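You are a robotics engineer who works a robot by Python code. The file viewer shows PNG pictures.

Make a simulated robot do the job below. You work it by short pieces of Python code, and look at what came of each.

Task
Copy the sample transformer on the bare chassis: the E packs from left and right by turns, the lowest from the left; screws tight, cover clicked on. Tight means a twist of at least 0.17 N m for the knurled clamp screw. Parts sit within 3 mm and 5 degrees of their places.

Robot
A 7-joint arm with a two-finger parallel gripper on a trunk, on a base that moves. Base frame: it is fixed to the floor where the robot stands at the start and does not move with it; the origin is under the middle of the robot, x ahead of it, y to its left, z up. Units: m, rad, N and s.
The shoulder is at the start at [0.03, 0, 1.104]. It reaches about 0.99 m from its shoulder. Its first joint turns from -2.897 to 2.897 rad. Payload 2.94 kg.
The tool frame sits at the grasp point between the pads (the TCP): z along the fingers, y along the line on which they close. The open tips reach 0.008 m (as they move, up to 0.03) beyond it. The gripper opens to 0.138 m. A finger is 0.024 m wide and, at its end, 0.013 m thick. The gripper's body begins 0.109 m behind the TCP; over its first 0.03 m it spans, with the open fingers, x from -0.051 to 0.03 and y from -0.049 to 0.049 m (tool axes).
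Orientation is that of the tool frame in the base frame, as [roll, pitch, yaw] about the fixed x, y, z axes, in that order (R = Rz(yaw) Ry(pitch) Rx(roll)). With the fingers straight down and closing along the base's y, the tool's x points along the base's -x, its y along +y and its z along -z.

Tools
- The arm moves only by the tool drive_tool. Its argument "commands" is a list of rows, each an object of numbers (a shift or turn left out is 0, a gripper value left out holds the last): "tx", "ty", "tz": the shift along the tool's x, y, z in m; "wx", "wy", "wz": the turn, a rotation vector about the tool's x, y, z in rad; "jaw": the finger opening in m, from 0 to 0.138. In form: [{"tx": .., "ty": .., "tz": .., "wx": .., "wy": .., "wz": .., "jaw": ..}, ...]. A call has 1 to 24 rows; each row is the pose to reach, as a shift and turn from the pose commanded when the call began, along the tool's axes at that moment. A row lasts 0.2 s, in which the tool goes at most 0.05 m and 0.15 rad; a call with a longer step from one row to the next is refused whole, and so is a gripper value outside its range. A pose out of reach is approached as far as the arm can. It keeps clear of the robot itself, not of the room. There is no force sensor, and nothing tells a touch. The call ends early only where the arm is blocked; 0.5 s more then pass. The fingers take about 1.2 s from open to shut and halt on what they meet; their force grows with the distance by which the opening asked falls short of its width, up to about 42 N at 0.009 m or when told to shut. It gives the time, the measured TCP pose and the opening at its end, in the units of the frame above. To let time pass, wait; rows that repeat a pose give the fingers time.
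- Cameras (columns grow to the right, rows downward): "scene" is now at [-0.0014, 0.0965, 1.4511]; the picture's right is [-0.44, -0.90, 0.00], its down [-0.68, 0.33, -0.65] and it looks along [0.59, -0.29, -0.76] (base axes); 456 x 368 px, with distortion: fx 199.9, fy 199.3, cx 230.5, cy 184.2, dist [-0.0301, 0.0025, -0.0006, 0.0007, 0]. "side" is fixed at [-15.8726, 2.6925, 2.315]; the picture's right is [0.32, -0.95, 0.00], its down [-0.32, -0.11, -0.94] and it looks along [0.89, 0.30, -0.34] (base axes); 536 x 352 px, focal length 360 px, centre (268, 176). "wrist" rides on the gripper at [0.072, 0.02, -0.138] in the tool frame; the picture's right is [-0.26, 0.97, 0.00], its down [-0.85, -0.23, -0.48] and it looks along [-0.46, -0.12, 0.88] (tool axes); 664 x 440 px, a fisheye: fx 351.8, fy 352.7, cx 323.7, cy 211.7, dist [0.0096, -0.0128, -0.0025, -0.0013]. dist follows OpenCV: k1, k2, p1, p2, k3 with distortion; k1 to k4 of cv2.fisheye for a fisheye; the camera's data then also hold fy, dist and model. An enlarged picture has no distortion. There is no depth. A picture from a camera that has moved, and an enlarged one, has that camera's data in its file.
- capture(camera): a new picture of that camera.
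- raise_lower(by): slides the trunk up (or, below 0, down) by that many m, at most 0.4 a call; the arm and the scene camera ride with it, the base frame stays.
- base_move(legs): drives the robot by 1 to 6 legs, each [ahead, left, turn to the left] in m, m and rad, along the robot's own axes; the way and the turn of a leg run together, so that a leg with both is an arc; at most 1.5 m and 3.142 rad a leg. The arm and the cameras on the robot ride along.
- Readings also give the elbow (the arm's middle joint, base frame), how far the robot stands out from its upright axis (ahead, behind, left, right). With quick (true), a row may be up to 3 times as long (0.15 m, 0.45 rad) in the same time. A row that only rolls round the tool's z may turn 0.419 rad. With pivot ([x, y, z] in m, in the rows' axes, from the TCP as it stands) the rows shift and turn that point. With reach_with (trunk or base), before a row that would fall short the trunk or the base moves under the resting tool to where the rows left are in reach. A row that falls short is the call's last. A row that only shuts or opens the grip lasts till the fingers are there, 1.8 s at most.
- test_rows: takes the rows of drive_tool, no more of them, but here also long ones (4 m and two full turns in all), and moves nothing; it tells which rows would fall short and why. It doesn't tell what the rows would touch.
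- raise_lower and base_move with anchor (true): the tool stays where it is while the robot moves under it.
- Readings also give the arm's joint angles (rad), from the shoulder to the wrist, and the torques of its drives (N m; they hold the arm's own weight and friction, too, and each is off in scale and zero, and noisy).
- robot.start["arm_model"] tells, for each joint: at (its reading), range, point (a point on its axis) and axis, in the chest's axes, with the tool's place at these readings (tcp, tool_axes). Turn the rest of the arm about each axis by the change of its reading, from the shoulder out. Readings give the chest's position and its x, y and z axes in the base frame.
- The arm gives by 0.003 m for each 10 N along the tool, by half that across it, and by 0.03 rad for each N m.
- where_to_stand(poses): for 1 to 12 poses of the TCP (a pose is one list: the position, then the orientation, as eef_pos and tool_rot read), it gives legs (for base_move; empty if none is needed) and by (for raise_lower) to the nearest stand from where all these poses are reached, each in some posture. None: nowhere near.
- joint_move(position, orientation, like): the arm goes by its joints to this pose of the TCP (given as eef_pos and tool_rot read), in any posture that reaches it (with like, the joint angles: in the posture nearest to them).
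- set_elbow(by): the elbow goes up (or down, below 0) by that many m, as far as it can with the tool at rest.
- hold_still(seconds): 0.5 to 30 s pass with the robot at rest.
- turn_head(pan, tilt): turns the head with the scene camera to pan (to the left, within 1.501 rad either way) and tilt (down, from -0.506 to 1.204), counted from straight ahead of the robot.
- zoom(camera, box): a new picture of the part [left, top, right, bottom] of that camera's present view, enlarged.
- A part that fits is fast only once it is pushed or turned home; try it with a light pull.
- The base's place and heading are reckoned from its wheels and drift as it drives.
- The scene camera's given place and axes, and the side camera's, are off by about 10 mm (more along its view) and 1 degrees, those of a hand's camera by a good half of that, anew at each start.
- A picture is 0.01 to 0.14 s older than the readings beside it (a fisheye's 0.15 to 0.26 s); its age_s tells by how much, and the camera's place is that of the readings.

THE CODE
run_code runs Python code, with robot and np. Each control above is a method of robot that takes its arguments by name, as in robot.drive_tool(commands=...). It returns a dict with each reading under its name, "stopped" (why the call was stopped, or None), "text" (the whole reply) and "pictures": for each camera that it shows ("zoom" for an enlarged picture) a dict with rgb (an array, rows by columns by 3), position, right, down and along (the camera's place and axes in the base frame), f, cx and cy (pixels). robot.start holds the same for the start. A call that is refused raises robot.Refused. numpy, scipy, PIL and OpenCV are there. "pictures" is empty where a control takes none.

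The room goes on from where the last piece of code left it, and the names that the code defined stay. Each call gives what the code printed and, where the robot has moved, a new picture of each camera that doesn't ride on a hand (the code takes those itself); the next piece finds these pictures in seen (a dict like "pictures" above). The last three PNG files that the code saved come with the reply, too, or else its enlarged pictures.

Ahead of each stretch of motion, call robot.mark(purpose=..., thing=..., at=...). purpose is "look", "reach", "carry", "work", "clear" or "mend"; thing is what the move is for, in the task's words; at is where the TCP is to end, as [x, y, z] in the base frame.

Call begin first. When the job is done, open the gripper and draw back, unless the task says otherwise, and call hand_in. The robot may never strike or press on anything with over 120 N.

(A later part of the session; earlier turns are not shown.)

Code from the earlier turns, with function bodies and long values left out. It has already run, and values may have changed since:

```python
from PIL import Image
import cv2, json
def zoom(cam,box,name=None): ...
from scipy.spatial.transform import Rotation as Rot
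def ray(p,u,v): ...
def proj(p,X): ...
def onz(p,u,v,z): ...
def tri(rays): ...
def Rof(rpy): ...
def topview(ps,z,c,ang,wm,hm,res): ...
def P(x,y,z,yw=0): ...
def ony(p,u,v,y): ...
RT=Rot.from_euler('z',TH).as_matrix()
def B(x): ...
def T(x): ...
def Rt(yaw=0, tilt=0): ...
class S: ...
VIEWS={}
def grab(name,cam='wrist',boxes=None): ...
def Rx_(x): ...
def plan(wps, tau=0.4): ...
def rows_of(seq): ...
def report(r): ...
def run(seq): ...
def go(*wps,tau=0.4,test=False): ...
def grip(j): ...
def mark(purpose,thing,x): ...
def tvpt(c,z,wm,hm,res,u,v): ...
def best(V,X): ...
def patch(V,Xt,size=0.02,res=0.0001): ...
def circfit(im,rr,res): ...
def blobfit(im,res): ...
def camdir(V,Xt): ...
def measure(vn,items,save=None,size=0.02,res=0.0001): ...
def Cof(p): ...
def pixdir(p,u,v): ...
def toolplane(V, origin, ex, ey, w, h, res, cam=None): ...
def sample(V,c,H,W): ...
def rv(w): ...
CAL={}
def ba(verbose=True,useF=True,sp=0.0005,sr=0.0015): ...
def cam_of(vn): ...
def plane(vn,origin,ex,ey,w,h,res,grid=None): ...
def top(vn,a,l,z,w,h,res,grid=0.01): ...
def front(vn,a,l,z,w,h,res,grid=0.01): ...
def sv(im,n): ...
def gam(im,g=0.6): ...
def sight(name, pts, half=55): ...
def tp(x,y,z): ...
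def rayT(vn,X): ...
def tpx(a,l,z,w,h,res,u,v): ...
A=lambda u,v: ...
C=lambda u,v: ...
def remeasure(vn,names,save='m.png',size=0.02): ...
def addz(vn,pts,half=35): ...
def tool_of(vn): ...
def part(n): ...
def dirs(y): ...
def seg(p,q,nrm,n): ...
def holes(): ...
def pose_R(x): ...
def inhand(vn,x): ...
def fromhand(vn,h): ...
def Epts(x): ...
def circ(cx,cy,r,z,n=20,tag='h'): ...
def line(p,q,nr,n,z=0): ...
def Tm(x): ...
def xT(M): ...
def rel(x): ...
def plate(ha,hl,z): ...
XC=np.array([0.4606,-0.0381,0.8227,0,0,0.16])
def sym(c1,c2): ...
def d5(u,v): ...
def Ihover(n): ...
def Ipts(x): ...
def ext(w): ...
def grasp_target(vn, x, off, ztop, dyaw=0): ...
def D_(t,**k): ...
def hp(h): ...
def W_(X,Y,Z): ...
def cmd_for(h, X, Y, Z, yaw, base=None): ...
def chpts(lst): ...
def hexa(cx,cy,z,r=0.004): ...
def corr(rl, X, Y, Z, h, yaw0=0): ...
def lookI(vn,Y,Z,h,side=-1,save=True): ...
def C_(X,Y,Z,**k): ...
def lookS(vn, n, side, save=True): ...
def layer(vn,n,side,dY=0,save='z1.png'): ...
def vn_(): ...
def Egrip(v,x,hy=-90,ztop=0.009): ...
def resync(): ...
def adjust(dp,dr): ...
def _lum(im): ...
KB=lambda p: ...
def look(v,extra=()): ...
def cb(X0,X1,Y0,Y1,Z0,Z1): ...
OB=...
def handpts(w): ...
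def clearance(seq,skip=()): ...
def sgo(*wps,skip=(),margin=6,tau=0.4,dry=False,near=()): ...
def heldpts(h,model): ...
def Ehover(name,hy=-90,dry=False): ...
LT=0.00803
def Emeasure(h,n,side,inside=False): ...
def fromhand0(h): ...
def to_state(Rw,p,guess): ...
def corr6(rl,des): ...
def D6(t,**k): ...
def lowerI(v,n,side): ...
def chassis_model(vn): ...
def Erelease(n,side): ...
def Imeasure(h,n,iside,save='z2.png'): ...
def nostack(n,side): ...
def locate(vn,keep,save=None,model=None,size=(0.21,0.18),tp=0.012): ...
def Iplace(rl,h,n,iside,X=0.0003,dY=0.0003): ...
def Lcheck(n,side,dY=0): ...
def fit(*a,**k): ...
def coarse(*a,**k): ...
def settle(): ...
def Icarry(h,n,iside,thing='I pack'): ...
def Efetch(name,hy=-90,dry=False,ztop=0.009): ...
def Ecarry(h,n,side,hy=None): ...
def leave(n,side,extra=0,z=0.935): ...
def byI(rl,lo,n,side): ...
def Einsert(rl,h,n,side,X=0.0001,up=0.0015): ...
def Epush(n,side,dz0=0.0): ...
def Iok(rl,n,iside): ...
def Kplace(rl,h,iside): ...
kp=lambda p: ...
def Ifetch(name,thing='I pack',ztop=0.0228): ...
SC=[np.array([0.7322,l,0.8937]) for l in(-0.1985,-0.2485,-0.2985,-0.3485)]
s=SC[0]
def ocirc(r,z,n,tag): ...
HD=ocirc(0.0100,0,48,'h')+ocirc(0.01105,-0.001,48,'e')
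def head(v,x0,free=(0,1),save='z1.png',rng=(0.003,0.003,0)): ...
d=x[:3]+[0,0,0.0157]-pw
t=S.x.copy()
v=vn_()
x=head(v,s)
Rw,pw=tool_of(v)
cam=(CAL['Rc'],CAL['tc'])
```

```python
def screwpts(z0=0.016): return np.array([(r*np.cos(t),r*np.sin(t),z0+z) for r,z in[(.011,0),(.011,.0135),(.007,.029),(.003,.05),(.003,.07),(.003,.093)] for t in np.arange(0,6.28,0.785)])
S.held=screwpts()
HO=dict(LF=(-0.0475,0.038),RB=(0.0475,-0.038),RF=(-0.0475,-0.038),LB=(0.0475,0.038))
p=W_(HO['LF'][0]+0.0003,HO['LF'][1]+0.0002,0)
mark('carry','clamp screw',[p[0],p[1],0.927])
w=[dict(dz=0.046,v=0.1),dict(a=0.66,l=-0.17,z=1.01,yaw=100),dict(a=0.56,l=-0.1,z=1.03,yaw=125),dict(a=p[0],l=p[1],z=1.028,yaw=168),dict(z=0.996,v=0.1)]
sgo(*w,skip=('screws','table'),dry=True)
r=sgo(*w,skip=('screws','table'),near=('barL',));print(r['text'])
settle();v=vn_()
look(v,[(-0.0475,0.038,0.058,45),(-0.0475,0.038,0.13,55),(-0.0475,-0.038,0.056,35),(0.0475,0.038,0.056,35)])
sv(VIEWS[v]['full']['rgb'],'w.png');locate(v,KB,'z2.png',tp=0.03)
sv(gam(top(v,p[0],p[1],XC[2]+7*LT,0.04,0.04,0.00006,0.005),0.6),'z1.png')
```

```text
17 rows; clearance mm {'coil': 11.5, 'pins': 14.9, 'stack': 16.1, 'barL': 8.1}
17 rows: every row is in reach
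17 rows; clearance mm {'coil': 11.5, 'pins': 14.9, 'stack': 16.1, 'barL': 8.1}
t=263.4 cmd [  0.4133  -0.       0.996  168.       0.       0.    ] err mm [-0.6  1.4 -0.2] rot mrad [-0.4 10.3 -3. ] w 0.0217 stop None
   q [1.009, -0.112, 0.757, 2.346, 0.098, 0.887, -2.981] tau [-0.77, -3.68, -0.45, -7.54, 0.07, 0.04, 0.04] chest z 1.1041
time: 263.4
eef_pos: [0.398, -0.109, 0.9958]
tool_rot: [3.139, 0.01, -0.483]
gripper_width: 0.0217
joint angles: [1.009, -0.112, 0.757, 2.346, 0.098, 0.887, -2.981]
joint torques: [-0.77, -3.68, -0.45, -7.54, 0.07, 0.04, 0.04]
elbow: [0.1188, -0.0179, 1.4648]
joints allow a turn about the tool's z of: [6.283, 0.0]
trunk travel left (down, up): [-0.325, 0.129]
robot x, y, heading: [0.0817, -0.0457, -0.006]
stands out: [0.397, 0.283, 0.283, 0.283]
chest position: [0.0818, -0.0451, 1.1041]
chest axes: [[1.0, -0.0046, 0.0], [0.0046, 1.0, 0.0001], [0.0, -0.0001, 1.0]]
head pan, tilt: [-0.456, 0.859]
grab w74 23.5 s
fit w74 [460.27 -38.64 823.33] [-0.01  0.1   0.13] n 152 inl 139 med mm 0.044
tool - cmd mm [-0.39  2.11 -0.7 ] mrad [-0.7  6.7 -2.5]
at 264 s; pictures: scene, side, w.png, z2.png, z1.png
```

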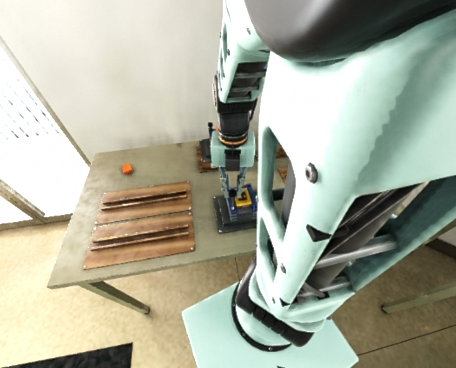

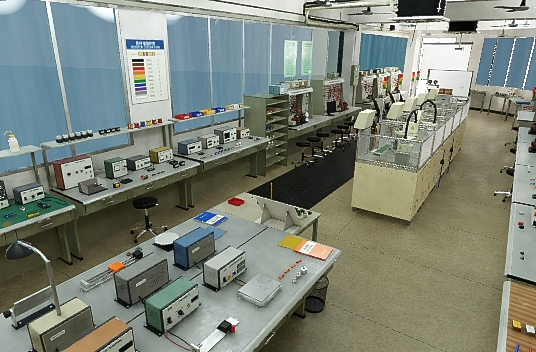

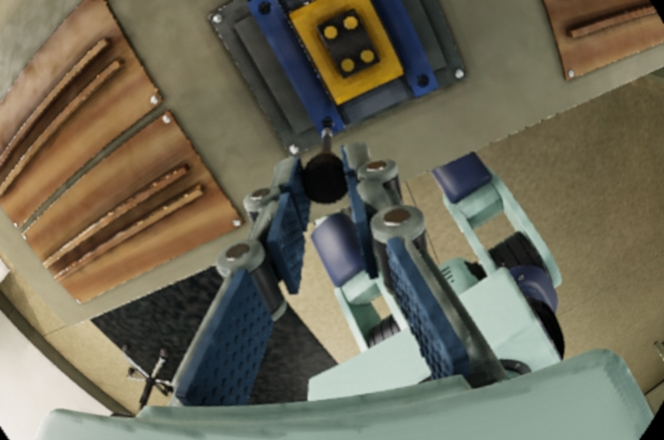

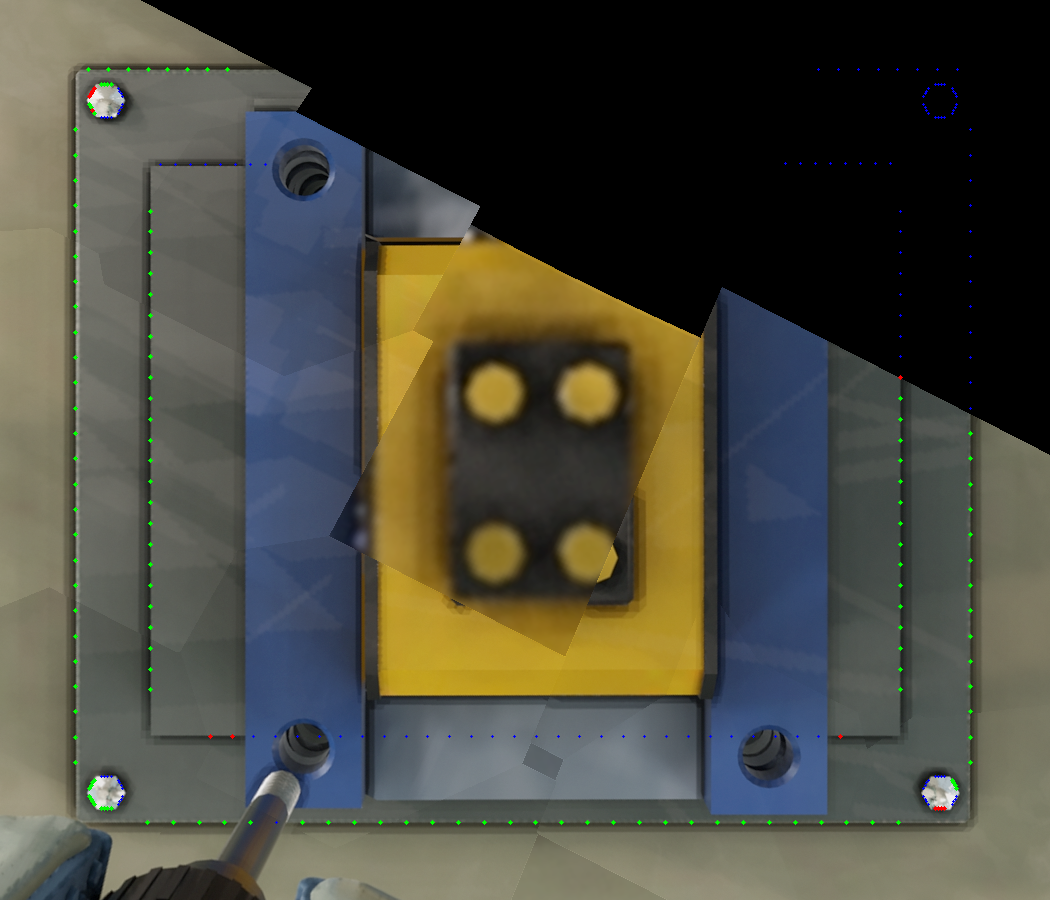

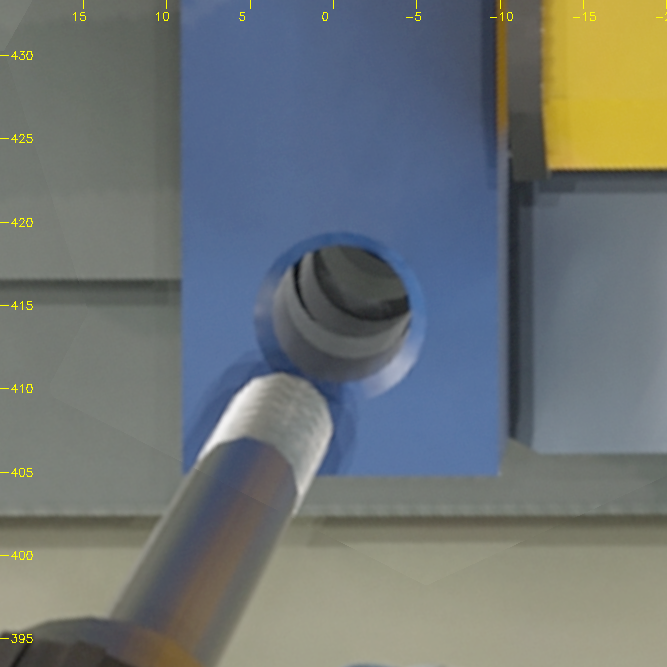

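```python
Rw,pw=tool_of(v);x=head(v,pw+Rw@np.array([-0.0004,0,0.0155]),save=None,rng=(0.002,0.002,0));hx=Rw.T@(x[:3]-pw);print('head in hand',hx*1000)
o,d=rayT(v,tpx(p[0],p[1],XC[2]+7*LT,0.04,0.04,0.00006,281,424))
X,e=tri([(o,d),(x[:3],Rw[:,2])]);print('tip',X,e,'length',(X-x[:3])@Rw[:,2],'axis',Rw[:,2])
cam=(CAL['Rc'],CAL['tc'])
im=gam(toolplane(VIEWS[v],[0,0,0.08],[0,-1,0],[0,0,1],0.03,0.09,0.0001,cam),0.6);cv2.line(im,(150,0),(150,900),(255,0,0),1);sv(im,'z1.png')
```

```text
fit w74 [412.37   2.4  979.8 ] [0. 0. 0.] n 69 inl 63 med mm 0.049
head in hand [-0.4922 -0.2356 15.5001]
tip [0.4116 0.0019 0.8918] [np.float64(0.0005029495986328718), np.float64(0.0005029495986329117)] length 0.08801458473691748 axis [-0.0067 -0.0007 -1.    ]
at 264 s; pictures: z1.png
```

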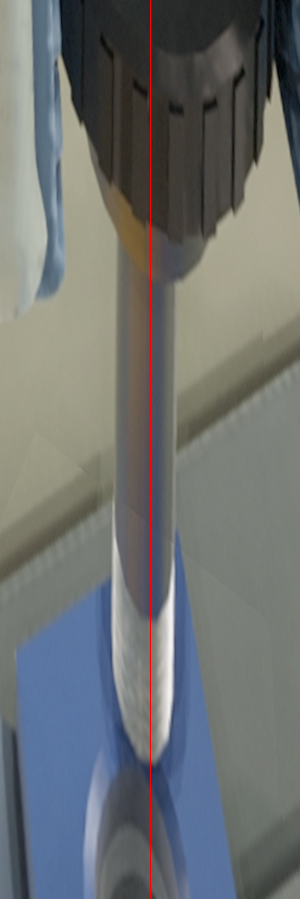

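```python
def sview(name,pts):
    c=robot.capture(camera='scene')['pictures']['scene'];d=CAL['d']['s1'];q=dict(c);R=rv(d[:3])@Cof(c);q.update(position=c['position']+d[3:],right=R[:,0],down=R[:,1],along=R[:,2])
    bx=[]
    for X in pts:
        u,v_=proj(q,B(X[:3]))[0];bx.append([int(u-30),int(v_-25),int(u+30),int(v_+25)])
    return grab(name,'scene',bx)
sview('s2',[W_(-0.0475,0.038,0.07),W_(-0.04,0.05,0),W_(-0.0475,0.038,0.13)])
sv(gam(top('s2',p[0]+0.02,p[1],XC[2]+7*LT,0.06,0.1,0.0001,0.005),0.7),'z1.png')
print(cam_of('s2')[1],cam_of(v)[1])
```

```text
grab s2 3.6 s
[0.0615 0.0704 1.4329] [ 0.4754 -0.0295  1.1297]
at 264 s; pictures: z1.png
```

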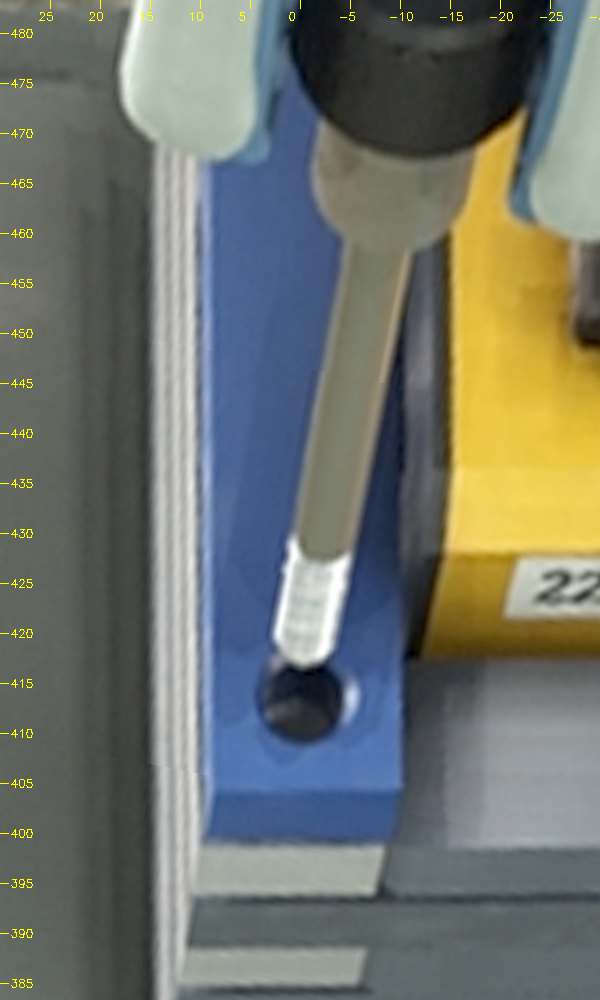

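```python
o2,d2=rayT('s2',tpx(p[0]+0.02,p[1],XC[2]+7*LT,0.06,0.1,0.0001,304,638));o2=o2+[0.0006,0.0003,0]
X,e=tri([(o,d),(o2,d2)]);print('tip',X,e,'in hand',Rw.T@(X-pw)*1000,'len',(X-x[:3])@Rw[:,2]);ax=(X-x[:3])/np.linalg.norm(X-x[:3]);print('axis',ax)
for nme,(u1,v1),(u2,v2) in [('thread start',(252,486),(323,530))]:
    a_,b_=rayT(v,tpx(p[0],p[1],XC[2]+7*LT,0.04,0.04,0.00006,u1,v1)),rayT('s2',tpx(p[0]+0.02,p[1],XC[2]+7*LT,0.06,0.1,0.0001,u2,v2))
    print(nme,tri([a_,(b_[0]+[0.0006,0.0003,0],b_[1])]))
```

```text
tip [0.4115 0.0015 0.8922] [np.float64(9.406419842116075e-05), np.float64(9.406419842113285e-05)] in hand [ -0.6167   0.6756 103.092 ] len 0.0875918977382952
axis [-0.0103 -0.0106 -0.9999]
thread start (array([0.4122, 0.0013, 0.9069]), [np.float64(0.00032009807871879607), np.float64(0.0003200980787188118)])
at 264 s; pictures: none, as the robot has not moved
```

```python
def upright(v):
    # state in which the tool's z is vertical, from a located view
    Rw,pw=tool_of(v);z=Rw[:,2];w=np.cross(z,[0,0,-1]);return to_state(rv(w*0.85)@RT.T@Rx_(S.x),S.x[:3],S.x),rv(w*0.85)@Rw,pw
tipH=Rw.T@(X-pw)
t,Ru,pw=upright(v)
t1=t.copy();t1[:2]+=(np.array([0.4138,-0.0002,0])-(pw+Ru@tipH))[:2]
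t2=t.copy();t2[:2]+=(np.array([0.4136,-0.0002,0])-(pw+Ru@tipH))[:2]
zc=S.x[2]-(X[2]-XC[2])   # command z at which the tip reaches the chassis top
print(t1,t2,zc)
r=go(D6(t1,z=zc+0.060,v=0.03),D6(t1,z=zc+0.045,v=0.03),D6(t2,z=zc+0.02,v=0.04))
```

```text
[  0.415   -0.0018   0.996  167.9997  -0.3118   0.1006] [  0.4148  -0.0018   0.996  167.9997  -0.3118   0.1006] 0.9264892245209891
t=266.2 cmd [  0.4148  -0.0018   0.9465 167.9997  -0.3118   0.1006] err mm [-0.7 -0.7 -0.9] rot mrad [-2.7  8.2 -4. ] w 0.0217 stop None
   q [0.986, 0.038, 0.777, 2.41, -0.044, 0.707, -2.841] tau [-0.19, -4.87, -0.28, -7.41, 0.03, -0.5, 0.02] chest z 1.1041
at 266 s; pictures: scene, side
```

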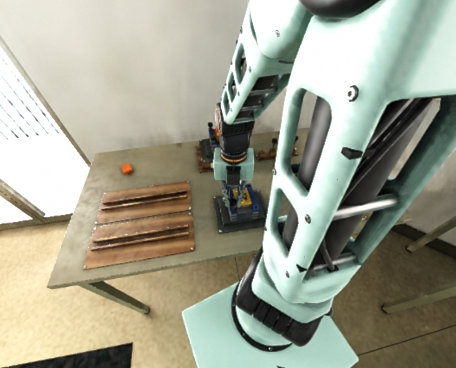

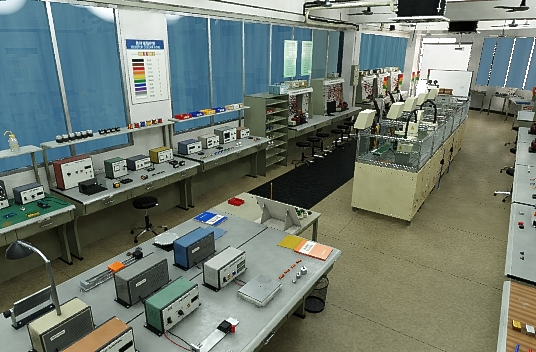

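```python
r=go(dict(z=zc+0.004,da=-0.0003,v=0.03),dict(z=zc-0.002,v=0.01))
settle()
def slook(key,save='z1.png'):
    X,Y=HO[key];v=vn_()
    look(v,[(X,Y,0.075,60),(X,-Y,0.056,35),(-X,Y,0.056,35)]);locate(v,KB,tp=0.03)
    Rw,pw=tool_of(v);x=head(v,pw+Rw@np.array([-0.0004,0,0.0155]),free=(0,1,2),rng=(0.002,0.002,0.002),save=save)
    print('head in hand',Rw.T@(x[:3]-pw)*1000,'in chassis',np.round(pose_R(XC).T@(x[:3]-XC[:3])*1000,2),'tcp',np.round(pose_R(XC).T@(pw-XC[:3])*1000,2))
    return v,x
v,x=slook('LF')
sview('s3',[W_(-0.0475,0.038,0.07),W_(-0.04,0.05,0.02)])
sv(gam(front('s3',p[0],p[1],XC[2]+0.065,0.06,0.08,0.0001,0.005),0.7),'z2.png')
```

```text
t=267.9 cmd [  0.4145  -0.0018   0.9245 167.9997  -0.3118   0.1006] err mm [-1.2  1.1  0.8] rot mrad [ 0.6  3.4 -2. ] w 0.0217 stop None
   q [0.963, 0.099, 0.766, 2.44, -0.119, 0.632, -2.768] tau [1.26, -5.54, -0.84, -6.44, -0.36, -0.56, -0.08] chest z 1.1042
grab w75 20.9 s
fit w75 [460.79 -38.37 822.44] [ 0.   -0.12  0.15] n 120 inl 101 med mm 0.014
tool - cmd mm [-1.21  1.37  1.17] mrad [ 0.5  5.5 -1.8]
fit w75 [412.62  -0.06 910.16] [0. 0. 0.] n 64 inl 61 med mm 0.043
head in hand [-0.7704 -0.1713 15.4963] in chassis [-47.88  38.18  87.46] tcp [-47.16  37.83 102.96]
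grab s3 3.0 s
at 268 s; pictures: scene, side, z1.png, z2.png
```

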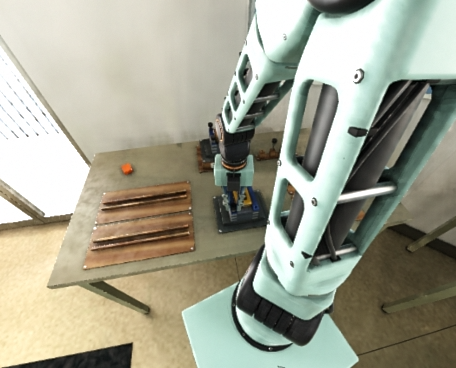

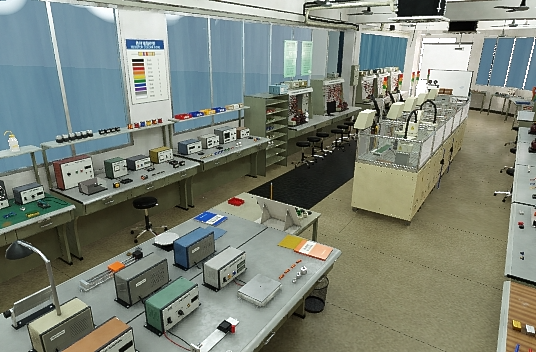

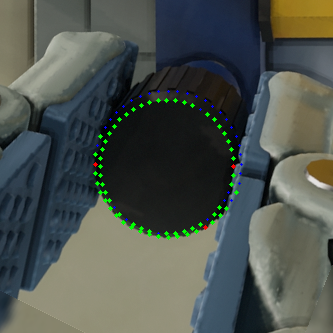

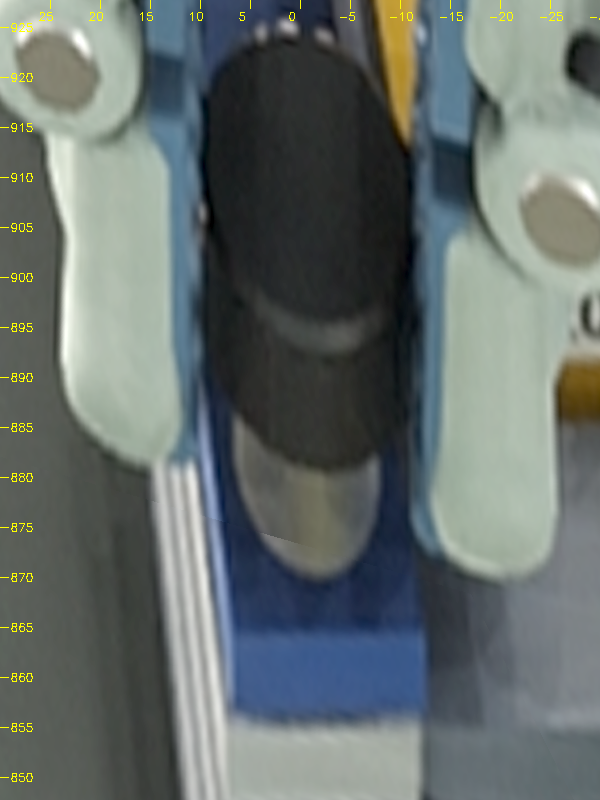

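```python
import inspect
for x,r in S.log[-7:]:
    p=T(r['eef_pos']); e=Rot.from_matrix(Rof(r['tool_rot'])@Rx_(x).T).as_rotvec()@RT
    print(np.round(x,4),'err',np.round((p-x[:3])*1000,1),'rot',np.round(e*1000,1),r['gripper_width'],r['joint torques'])
r=S.last;print(np.round((T(r['eef_pos'])-S.x[:3])*1000,1))
print([k for k in VIEWS][-6:])
v,x=slook('LF')
im=VIEWS[v]['full']['rgb'];Image.fromarray(im).resize((1328,880),Image.LANCZOS).save('w.png')
print(robot.start['arm_model'])
```

```text
[0.4054 0.     0.945  0.3829 0.     0.    ] err [-0.1  0.2 -1.2] rot [-1.6 -0.  -0.7] 0.0289 [-0.31, -5.72, -0.21, -6.97, 0.16, 0.07, 0.05]
[ 0.7322 -0.1985  0.926  80.      0.      0.    ] err [-0.3 -0.6 -1.1] rot [-1.7  1.9 -2.1] 0.0343 [0.42, -20.84, 3.63, -7.95, 0.08, -0.05, 0.04]
[ 0.7331 -0.1984  0.91   80.      0.      0.    ] err [-1.  -1.5  0.1] rot [-1.9  0.9 -2.1] 0.0343 [-0.15, -19.94, 3.22, -7.51, 0.11, -0.08, 0.0]
[ 0.7331 -0.1984  0.91   80.      0.      0.    ] err [-1.  -1.6 -0.2] rot [-1.9  0.9 -2.1] 0.0217 [-0.41, -20.72, 3.51, -7.69, 0.05, 0.02, -0.01]
[  0.4133  -0.       0.996  168.       0.       0.    ] err [-0.6  1.4 -0.2] rot [-0.4 10.3 -3. ] 0.0217 [-0.77, -3.68, -0.45, -7.54, 0.07, 0.04, 0.04]
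[  0.4148  -0.0018   0.9465 167.9997  -0.3118   0.1006] err [-0.7 -0.7 -0.9] rot [-2.7  8.2 -4. ] 0.0217 [-0.19, -4.87, -0.28, -7.41, 0.03, -0.5, 0.02]
[  0.4145  -0.0018   0.9245 167.9997  -0.3118   0.1006] err [-1.2  1.1  0.8] rot [ 0.6  3.4 -2. ] 0.0217 [1.26, -5.54, -0.84, -6.44, -0.36, -0.56, -0.08]
[-1.2  1.1  0.8]
['w72', 'w73', 'w74', 's2', 'w75', 's3']
grab w76 19.5 s
fit w76 [460.69 -38.38 822.47] [ 0.01 -0.17  0.13] n 121 inl 104 med mm 0.021
tool - cmd mm [-1.02  1.38  1.18] mrad [ 0.3  6.4 -1.5]
fit w76 [412.84  -0.08 910.3 ] [0. 0. 0.] n 66 inl 63 med mm 0.039
head in hand [-0.7052 -0.1513 15.3706] in chassis [-47.65  38.15  87.6 ] tcp [-46.98  37.84 102.97]
{'at': [1.36485, 0.18186, -0.06597, 1.7017, 0.01257, 1.25838, -1.43361], 'range': [[-2.86234, 2.86234], [-1.46608, 2.05949], [-2.56563, 2.56563], [0.03491, 2.56563], [-2.86234, 2.86234], [-2.00713, 2.00713], [-3.00197, 3.00197]], 'point': [[0.03, 0.0, -0.14], [0.03, 0.0, 0.0], [0.034, -0.0191, 0.1062], [0.048, -0.0971, 0.3479], [0.0644, -0.213, 0.346], [0.0954, -0.4373, 0.2729], [0.0954, -0.4373, 0.2029]], 'axis': [[0.0, 0.0, -1.0], [0.9789, 0.2045, 0.0], [0.037, -0.177, 0.9835], [0.99, 0.1406, -0.0119], [0.1302, -0.9426, -0.3074], [0.9906, 0.1368, 0.0], [0.0, 0.0, -1.0]], 'slides': [False, False, False, False, False, False, False], 'tcp': [0.0954, -0.4373, 0.0009], 'tool_axes': [[-1.0, 0.0, 0.0], [0.0, 1.0, 0.0], [0.0, 0.0, -1.0]]}
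at 268 s; pictures: z1.png, w.png
```

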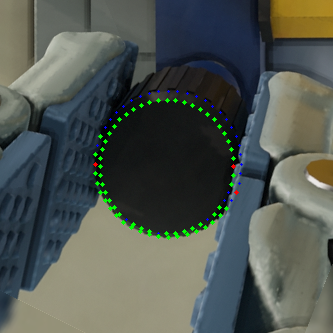

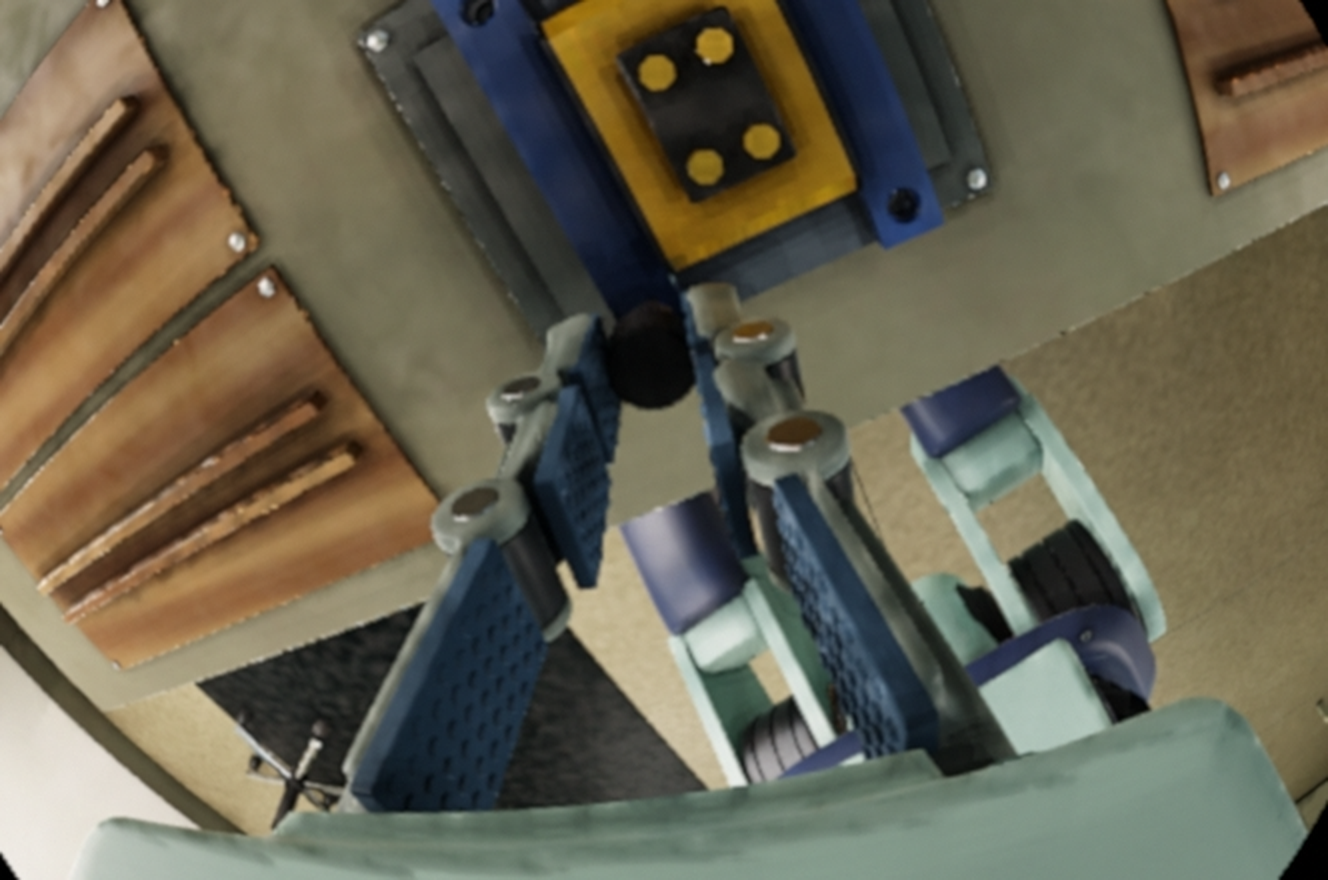

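```python
def roll_seq(deg,dp=(0,0,0),jaw=None,piv=(0,0),step=0.36,lead=1,ramp=True):
    # roll about the tool's z through the head's axis; the shift dp (bench axes) is made in the first rows
    R0=RT.T@Rx_(S.x);p0=S.x[:3].copy();piv=np.array([piv[0],piv[1],0.]);th=np.radians(deg);sg=np.sign(th);A=abs(th)
    jaw=S.jaw if jaw is None else jaw
    angs=[];a=0
    for i in range(lead): a=min(a+0.12,A);angs.append(a)
    rest=A-a
    if rest>1e-6:
        n=1
        while True:
            w=np.ones(n)
            if n>=3: w[0]=0.7;w[-1]=0.45
            if n>=5: w[-2]=0.8
            if rest/w.sum()<=step: break
            n+=1
        angs+=list(a+np.cumsum(w)/w.sum()*rest)
    rows=[];xs=[];g=S.x.copy()
    for i,a in enumerate(angs):
        f=min(1,(i+1)/max(lead,1));t=R0.T@np.array(dp)*f
        rows.append(dict(tx=float(t[0]),ty=float(t[1]),tz=float(t[2]),wz=float(sg*a),jaw=float(jaw)))
        Rz=rv(np.array([0,0,sg*a]));g=g.copy();g[3]=S.x[3]-np.degrees(sg*a)
        g=to_state(R0@Rz,p0+R0@(t+piv-Rz@piv),g);xs.append(g)
    return rows,xs,piv
def turn(deg,dp=(0,0,0),jaw=None,piv=(0,0),step=0.36,lead=1,dry=False):
    rows,xs,pv=roll_seq(deg,dp,jaw,piv,step,lead)
    kw=dict(pivot=[float(v) for v in pv]) if np.any(pv) else {}
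    if dry: print(len(rows),xs[-1],robot.test_rows(commands=rows,**kw)['text']);return
    r=robot.drive_tool(commands=rows,**kw)
    S.x=xs[-1].copy();S.jaw=rows[-1]['jaw'];S.last=r;S.p=B(S.x[:3]);S.R=Rx_(S.x)
    S.log.append((S.x.copy(),{k:v for k,v in r.items() if k!='pictures'}));report(r)
    if r['stopped'] or 'short' in r['text']: print(r['text']);raise RuntimeError('stopped')
    return r
rows,xs,pv=roll_seq(165,(-0.0005,0.0008,-0.001),0.018,(-0.0007,-0.00015));print(np.round([r['wz'] for r in rows],2),xs[-1])
try: turn(165,(-0.0005,0.0008,-0.001),0.018,(-0.0007,-0.00015),dry=True)
except Exception as e: print(e)
```

```text
[0.12 0.36 0.71 1.06 1.4  1.75 2.1  2.45 2.72 2.88] [ 0.4127 -0.0006  0.9235  3.      0.3272 -0.0165]
10 [ 0.4127 -0.0006  0.9235  3.      0.3272 -0.0165] every row is in reach
at 268 s; pictures: scene, side
```

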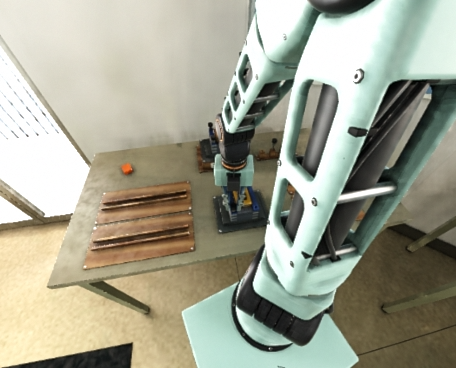

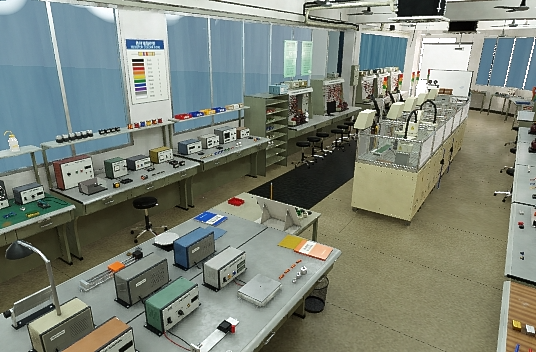

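```python
mark('work','clamp screw',[0.4127,-0.0006,0.9235])
r=turn(165,(-0.0005,0.0008,-0.001),0.018,(-0.0007,-0.00015))
v,x=slook('LF')
im=VIEWS[v]['full']['rgb'];Image.fromarray(im).resize((1328,880),Image.LANCZOS).save('w.png')
```

```text
t=270.8 cmd [ 0.4127 -0.0006  0.9235  3.      0.3272 -0.0165] err mm [-0.2 -0.8  1.5] rot mrad [-0.9  0.7 -3.4] w 0.0217 stop None
   q [0.625, 0.075, 0.415, 2.445, -0.052, 0.621, 0.047] tau [-0.27, -5.68, -0.1, -5.87, 0.12, -0.67, 0.04] chest z 1.104
grab w77 19.3 s
fit w77 [459.62 -38.93 821.77] [0.01 0.09 0.51] n 36 inl 27 med mm 0.062
tool - cmd mm [0.82 0.39 2.36] mrad [-1.1 -1.  -9.6]
fit w77 [414.47  -0.38 910.28] [0. 0. 0.] n 67 inl 63 med mm 0.040
head in hand [-0.8634 -0.225  15.5727] in chassis [-46.02  37.85  87.58] tcp [-47.    38.05 103.14]
at 271 s; pictures: scene, side, z1.png, w.png
```

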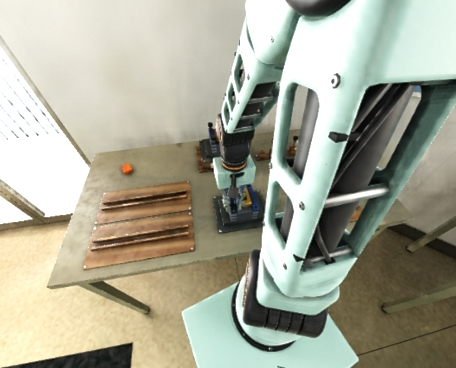

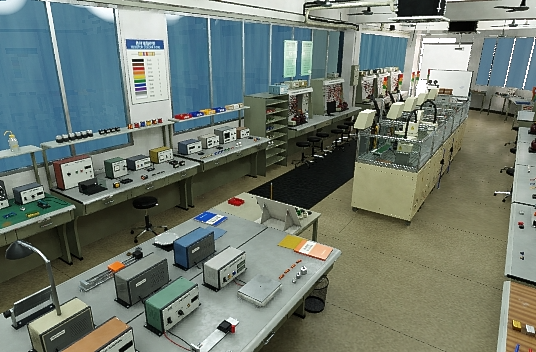

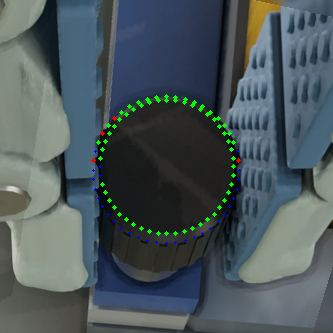

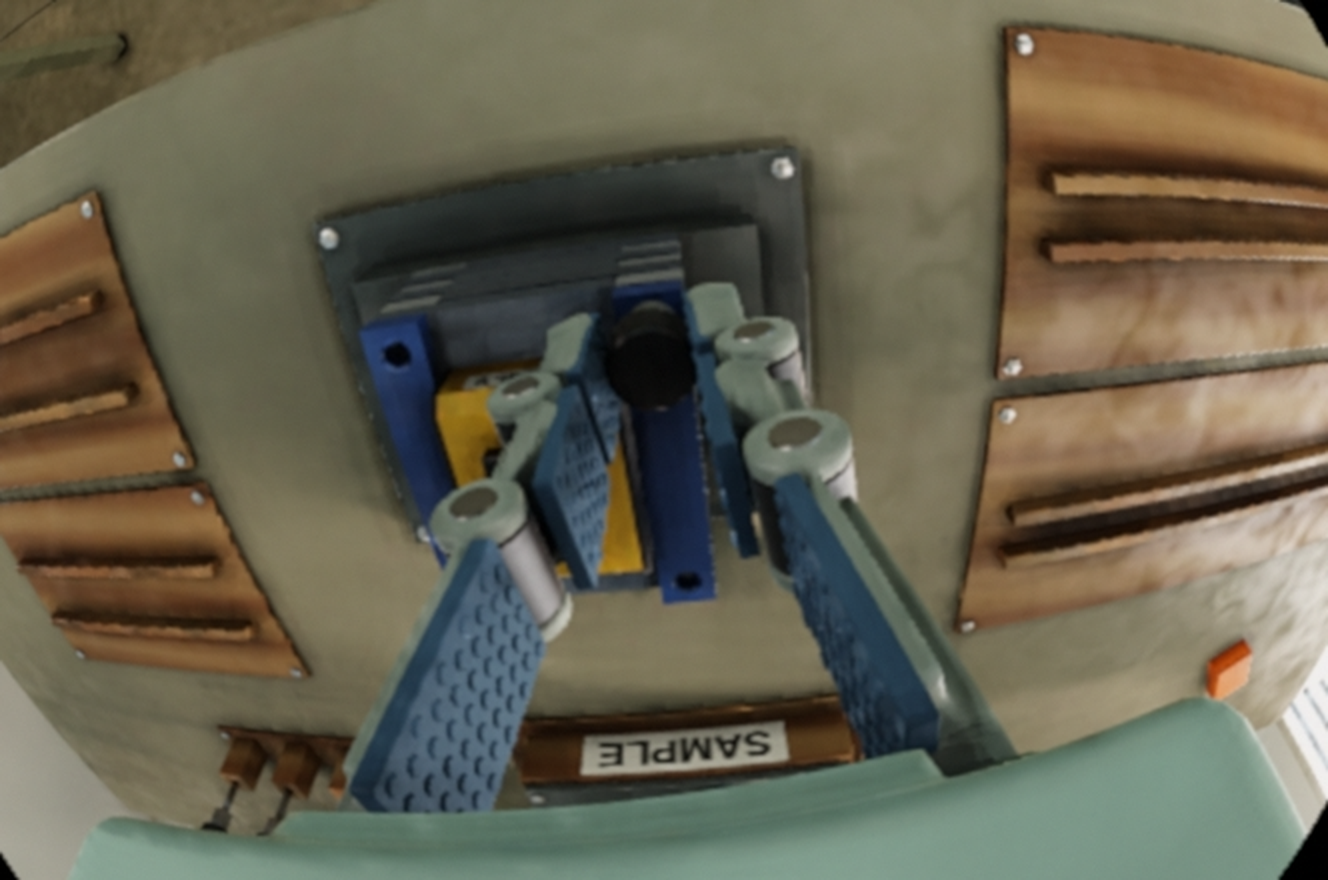

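```python
settle();print(S.last['text'])
v,x=slook('LF')
print(KB)
Rw,pw=tool_of(v)
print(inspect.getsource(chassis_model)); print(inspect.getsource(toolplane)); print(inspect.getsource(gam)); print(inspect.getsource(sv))
```

```text
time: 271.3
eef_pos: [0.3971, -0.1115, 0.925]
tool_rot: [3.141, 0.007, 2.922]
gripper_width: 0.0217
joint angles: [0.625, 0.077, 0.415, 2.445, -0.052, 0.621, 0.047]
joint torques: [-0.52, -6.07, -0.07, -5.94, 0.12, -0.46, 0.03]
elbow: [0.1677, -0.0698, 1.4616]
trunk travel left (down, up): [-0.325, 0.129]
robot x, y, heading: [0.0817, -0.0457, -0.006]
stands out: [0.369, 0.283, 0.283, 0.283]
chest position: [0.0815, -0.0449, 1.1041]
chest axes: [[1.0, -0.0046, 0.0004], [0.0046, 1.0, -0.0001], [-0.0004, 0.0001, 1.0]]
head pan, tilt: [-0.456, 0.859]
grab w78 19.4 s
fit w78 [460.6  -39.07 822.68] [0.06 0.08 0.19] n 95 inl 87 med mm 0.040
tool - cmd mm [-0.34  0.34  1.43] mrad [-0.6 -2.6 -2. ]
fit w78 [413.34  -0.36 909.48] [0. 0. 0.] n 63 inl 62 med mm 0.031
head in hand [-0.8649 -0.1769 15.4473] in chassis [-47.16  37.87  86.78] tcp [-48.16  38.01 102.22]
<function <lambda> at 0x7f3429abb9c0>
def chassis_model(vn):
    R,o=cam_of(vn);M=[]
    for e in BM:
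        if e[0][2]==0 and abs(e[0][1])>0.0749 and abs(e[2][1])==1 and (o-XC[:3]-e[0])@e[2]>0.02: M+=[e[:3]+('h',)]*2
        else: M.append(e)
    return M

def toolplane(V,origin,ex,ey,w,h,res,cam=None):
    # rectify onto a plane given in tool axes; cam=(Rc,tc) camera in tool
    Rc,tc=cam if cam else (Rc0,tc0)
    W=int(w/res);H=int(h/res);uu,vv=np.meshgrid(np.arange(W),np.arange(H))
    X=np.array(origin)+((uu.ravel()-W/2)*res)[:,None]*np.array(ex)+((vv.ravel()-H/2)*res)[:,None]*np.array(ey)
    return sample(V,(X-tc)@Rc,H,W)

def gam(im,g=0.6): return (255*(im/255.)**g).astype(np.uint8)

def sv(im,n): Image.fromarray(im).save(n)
at 271 s; pictures: scene, side, z1.png
```

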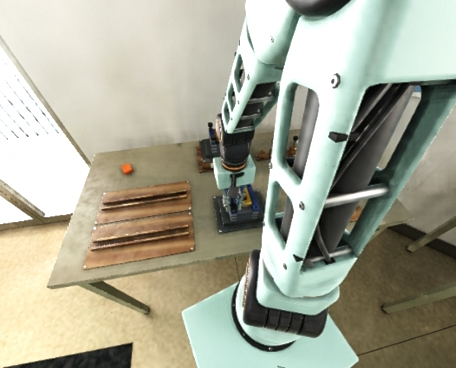

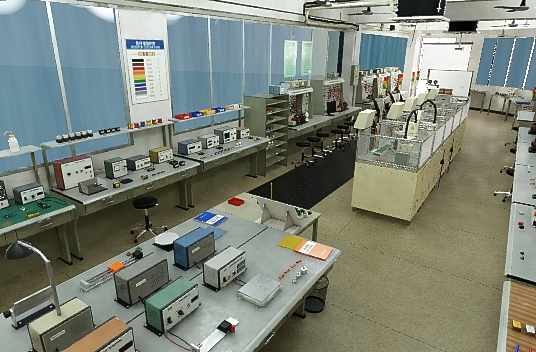

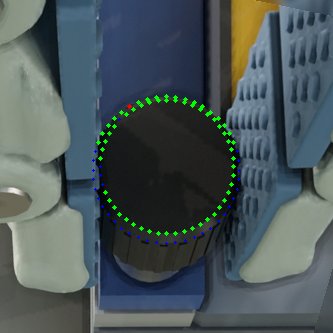

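```python
mark('work','clamp screw',[0.4142,-0.0006,0.9228])
r=turn(160,(0,0.0001,-0.0007),0.018,(-0.00085,-0.00018))
settle();print(S.last['joint torques'],S.last['joint angles'])
v,x=slook('LF')
im=VIEWS[v]['full']['rgb'];Image.fromarray(im).resize((1328,880),Image.LANCZOS).save('w.png')
```

```text
t=273.6 cmd [   0.4144   -0.0004    0.9228 -156.9997   -0.3131   -0.0964] err mm [-1.3 -0.9  3. ] rot mrad [-4.   2.1 -2.9] w 0.0217 stop None
   q [0.353, 0.077, 0.141, 2.442, -0.028, 0.621, 2.819] tau [-1.09, -6.63, 0.32, -6.67, 0.38, -1.26, 0.01] chest z 1.104
[-0.7, -6.5, 0.45, -6.67, 0.28, -1.15, 0.06] [0.353, 0.077, 0.141, 2.442, -0.028, 0.621, 2.819]
grab w79 18.9 s
fit w79 [460.63 -39.38 824.18] [0.11 0.1  0.12] n 111 inl 100 med mm 0.023
tool - cmd mm [-1.53  0.53  1.37] mrad [-6.   0.3 -2.3]
fit w79 [412.    -0.22 908.66] [0. 0. 0.] n 60 inl 59 med mm 0.043
head in hand [-0.9496 -0.1586 15.4965] in chassis [-48.49  38.02  85.96] tcp [-47.64  38.32 101.46]
at 274 s; pictures: scene, side, z1.png, w.png
```

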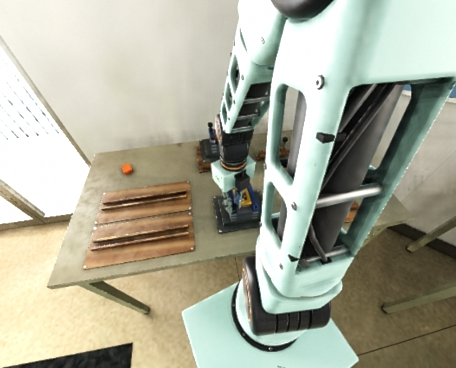

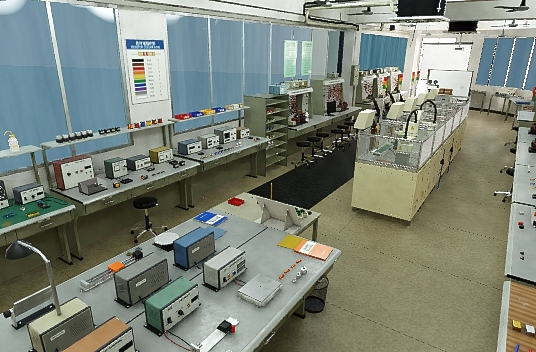

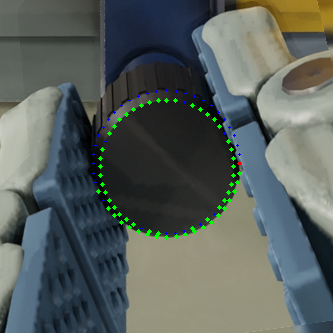

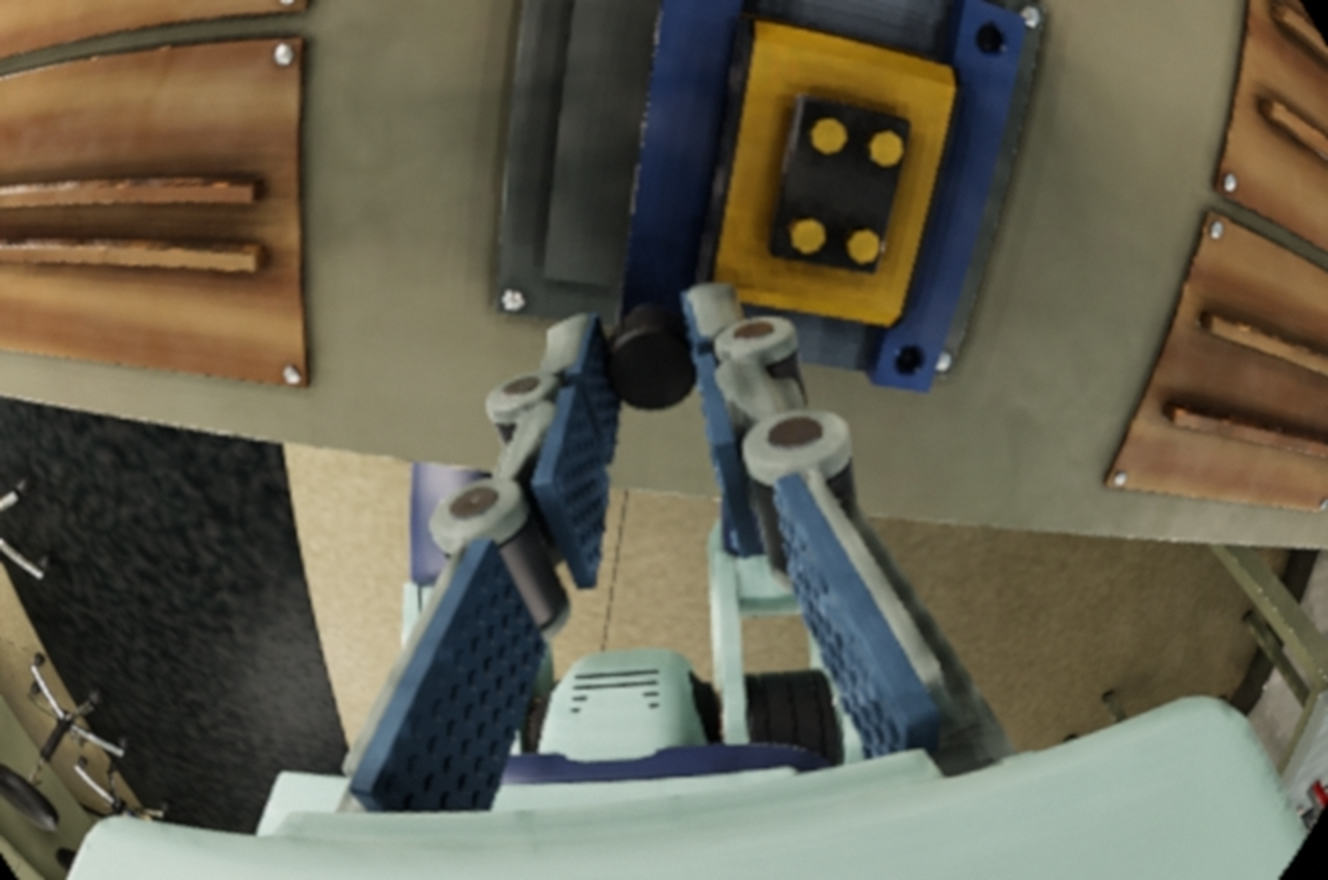

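```python
def torq(n=16):
    A=np.array([robot.capture(camera='side')['joint torques'] for i in range(n)]);return A.mean(0),A.std(0)
try: print(torq())
except Exception as e: print('no torque in capture',e)
mark('work','clamp screw',[0.4136,-0.0004,0.9228])
grip(0.031)
r=turn(-217,(0.4136-S.x[0],0,0.0002),0.031,step=0.40)
grip(0.018)
print(S.last['joint angles'])
```

```text
no torque in capture 'joint torques'
t=274.7 cmd [   0.4144   -0.0004    0.9228 -156.9997   -0.3131   -0.0964] err mm [ 0.3  0.1 -0.2] rot mrad [-4.8  3.9 -2.9] w 0.0306 stop None
   q [0.351, 0.086, 0.141, 2.442, -0.03, 0.613, 2.824] tau [-0.1, -7.49, 0.05, -5.76, 0.22, -0.14, -0.04] chest z 1.104
t=277.4 cmd [ 0.4136 -0.0004  0.923  60.0005  0.192   0.2654] err mm [-0.2  0.8 -0.2] rot mrad [ 3.3  6.4 -0.1] w 0.0306 stop None
   q [0.726, 0.096, 0.522, 2.442, -0.077, 0.618, -0.925] tau [-0.48, -7.54, 0.19, -6.4, 0.19, 0.04, 0.05] chest z 1.1044
t=278.2 cmd [ 0.4136 -0.0004  0.923  60.0005  0.192   0.2654] err mm [-0.2  0.9 -0.3] rot mrad [ 1.6  7.4 -0.1] w 0.0222 stop None
   q [0.726, 0.096, 0.522, 2.442, -0.077, 0.618, -0.925] tau [-0.29, -7.12, 0.68, -6.35, 0.14, -0.02, -0.02] chest z 1.1044
[0.726, 0.096, 0.522, 2.442, -0.077, 0.618, -0.925]
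at 278 s; pictures: scene, side
```

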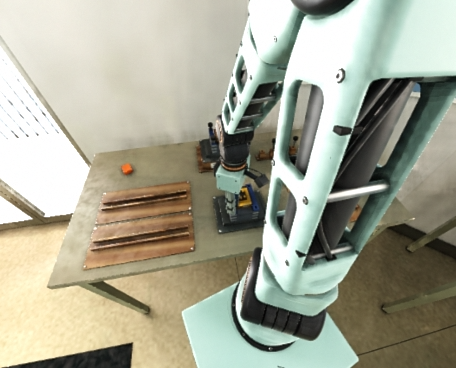

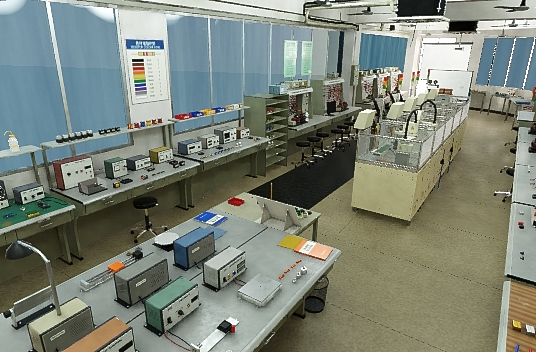

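```python
def hlook(save='z1.png'):
    # head in the hand only
    v=vn_();sight(v,[tuple(S.x[:3]+np.array([0,0,-0.02]))+(55,)]);Rw,pw=tool_of(v)
    x=head(v,pw+Rw@np.array([0,0,0.0155]),free=(0,1,2),rng=(0.002,0.002,0.002),save=save);h=Rw.T@(x[:3]-pw);print('head in hand',np.round(h*1000,2));return v,h
def headtop(v,h):
    im=toolplane(VIEWS[v],h,[0,1,0],[-1,0,0],0.03,0.03,0.00006,cam=(CAL['Rc'],CAL['tc'])).astype(float)
    c=im[150:350,150:350];lo,hi=np.percentile(c,1),np.percentile(c,99.5)
    return np.clip((im-lo+3)/(hi-lo+10)*255,0,255).astype(np.uint8)
v1,h1=hlook()
mark('work','clamp screw',[0.4136,-0.0004,0.9222])
r=turn(135,(0,0,-0.0008),0.018,h1[:2],step=0.33)
settle();print(S.last['joint torques'],S.last['joint angles'],S.last['gripper_width'])
v,x=slook('LF');Rw,pw=tool_of(v);h2=Rw.T@(x[:3]-pw)
sv(np.hstack([headtop(v1,h1),headtop(v,h2)]),'ht.png')
```

```text
grab w80 4.3 s
fit w80 [413.35   0.25 909.84] [0. 0. 0.] n 71 inl 69 med mm 0.010
head in hand [ 0.25 -0.12 12.86]
t=280.5 cmd [  0.4138  -0.0009   0.9222 -75.0001   0.0519  -0.3235] err mm [-0.4 -1.6 -0.3] rot mrad [ -5.5   5.  -11.1] w 0.0222 stop None
   q [0.473, 0.087, 0.262, 2.445, -0.047, 0.613, 1.414] tau [-1.22, -6.75, 0.93, -6.14, 0.51, -0.21, 0.04] chest z 1.1044
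[-1.04, -6.76, 1.08, -5.82, 0.57, -0.2, 0.02] [0.473, 0.086, 0.262, 2.445, -0.047, 0.613, 1.414] 0.0222
grab w81 21.3 s
fit w81 [460.63 -39.75 822.55] [0.1  0.02 0.23] n 114 inl 104 med mm 0.032
tool - cmd mm [-0.47  0.28 -0.22] mrad [ -7.4   4.6 -12.3]
fit w81 [413.12  -0.6  909.12] [0. 0. 0.] n 70 inl 67 med mm 0.041
head in hand [ 0.1697 -0.1386 12.8447] in chassis [-47.37  37.63  86.42] tcp [-47.21  37.59  99.27]
at 281 s; pictures: scene, side, z1.png, ht.png
```

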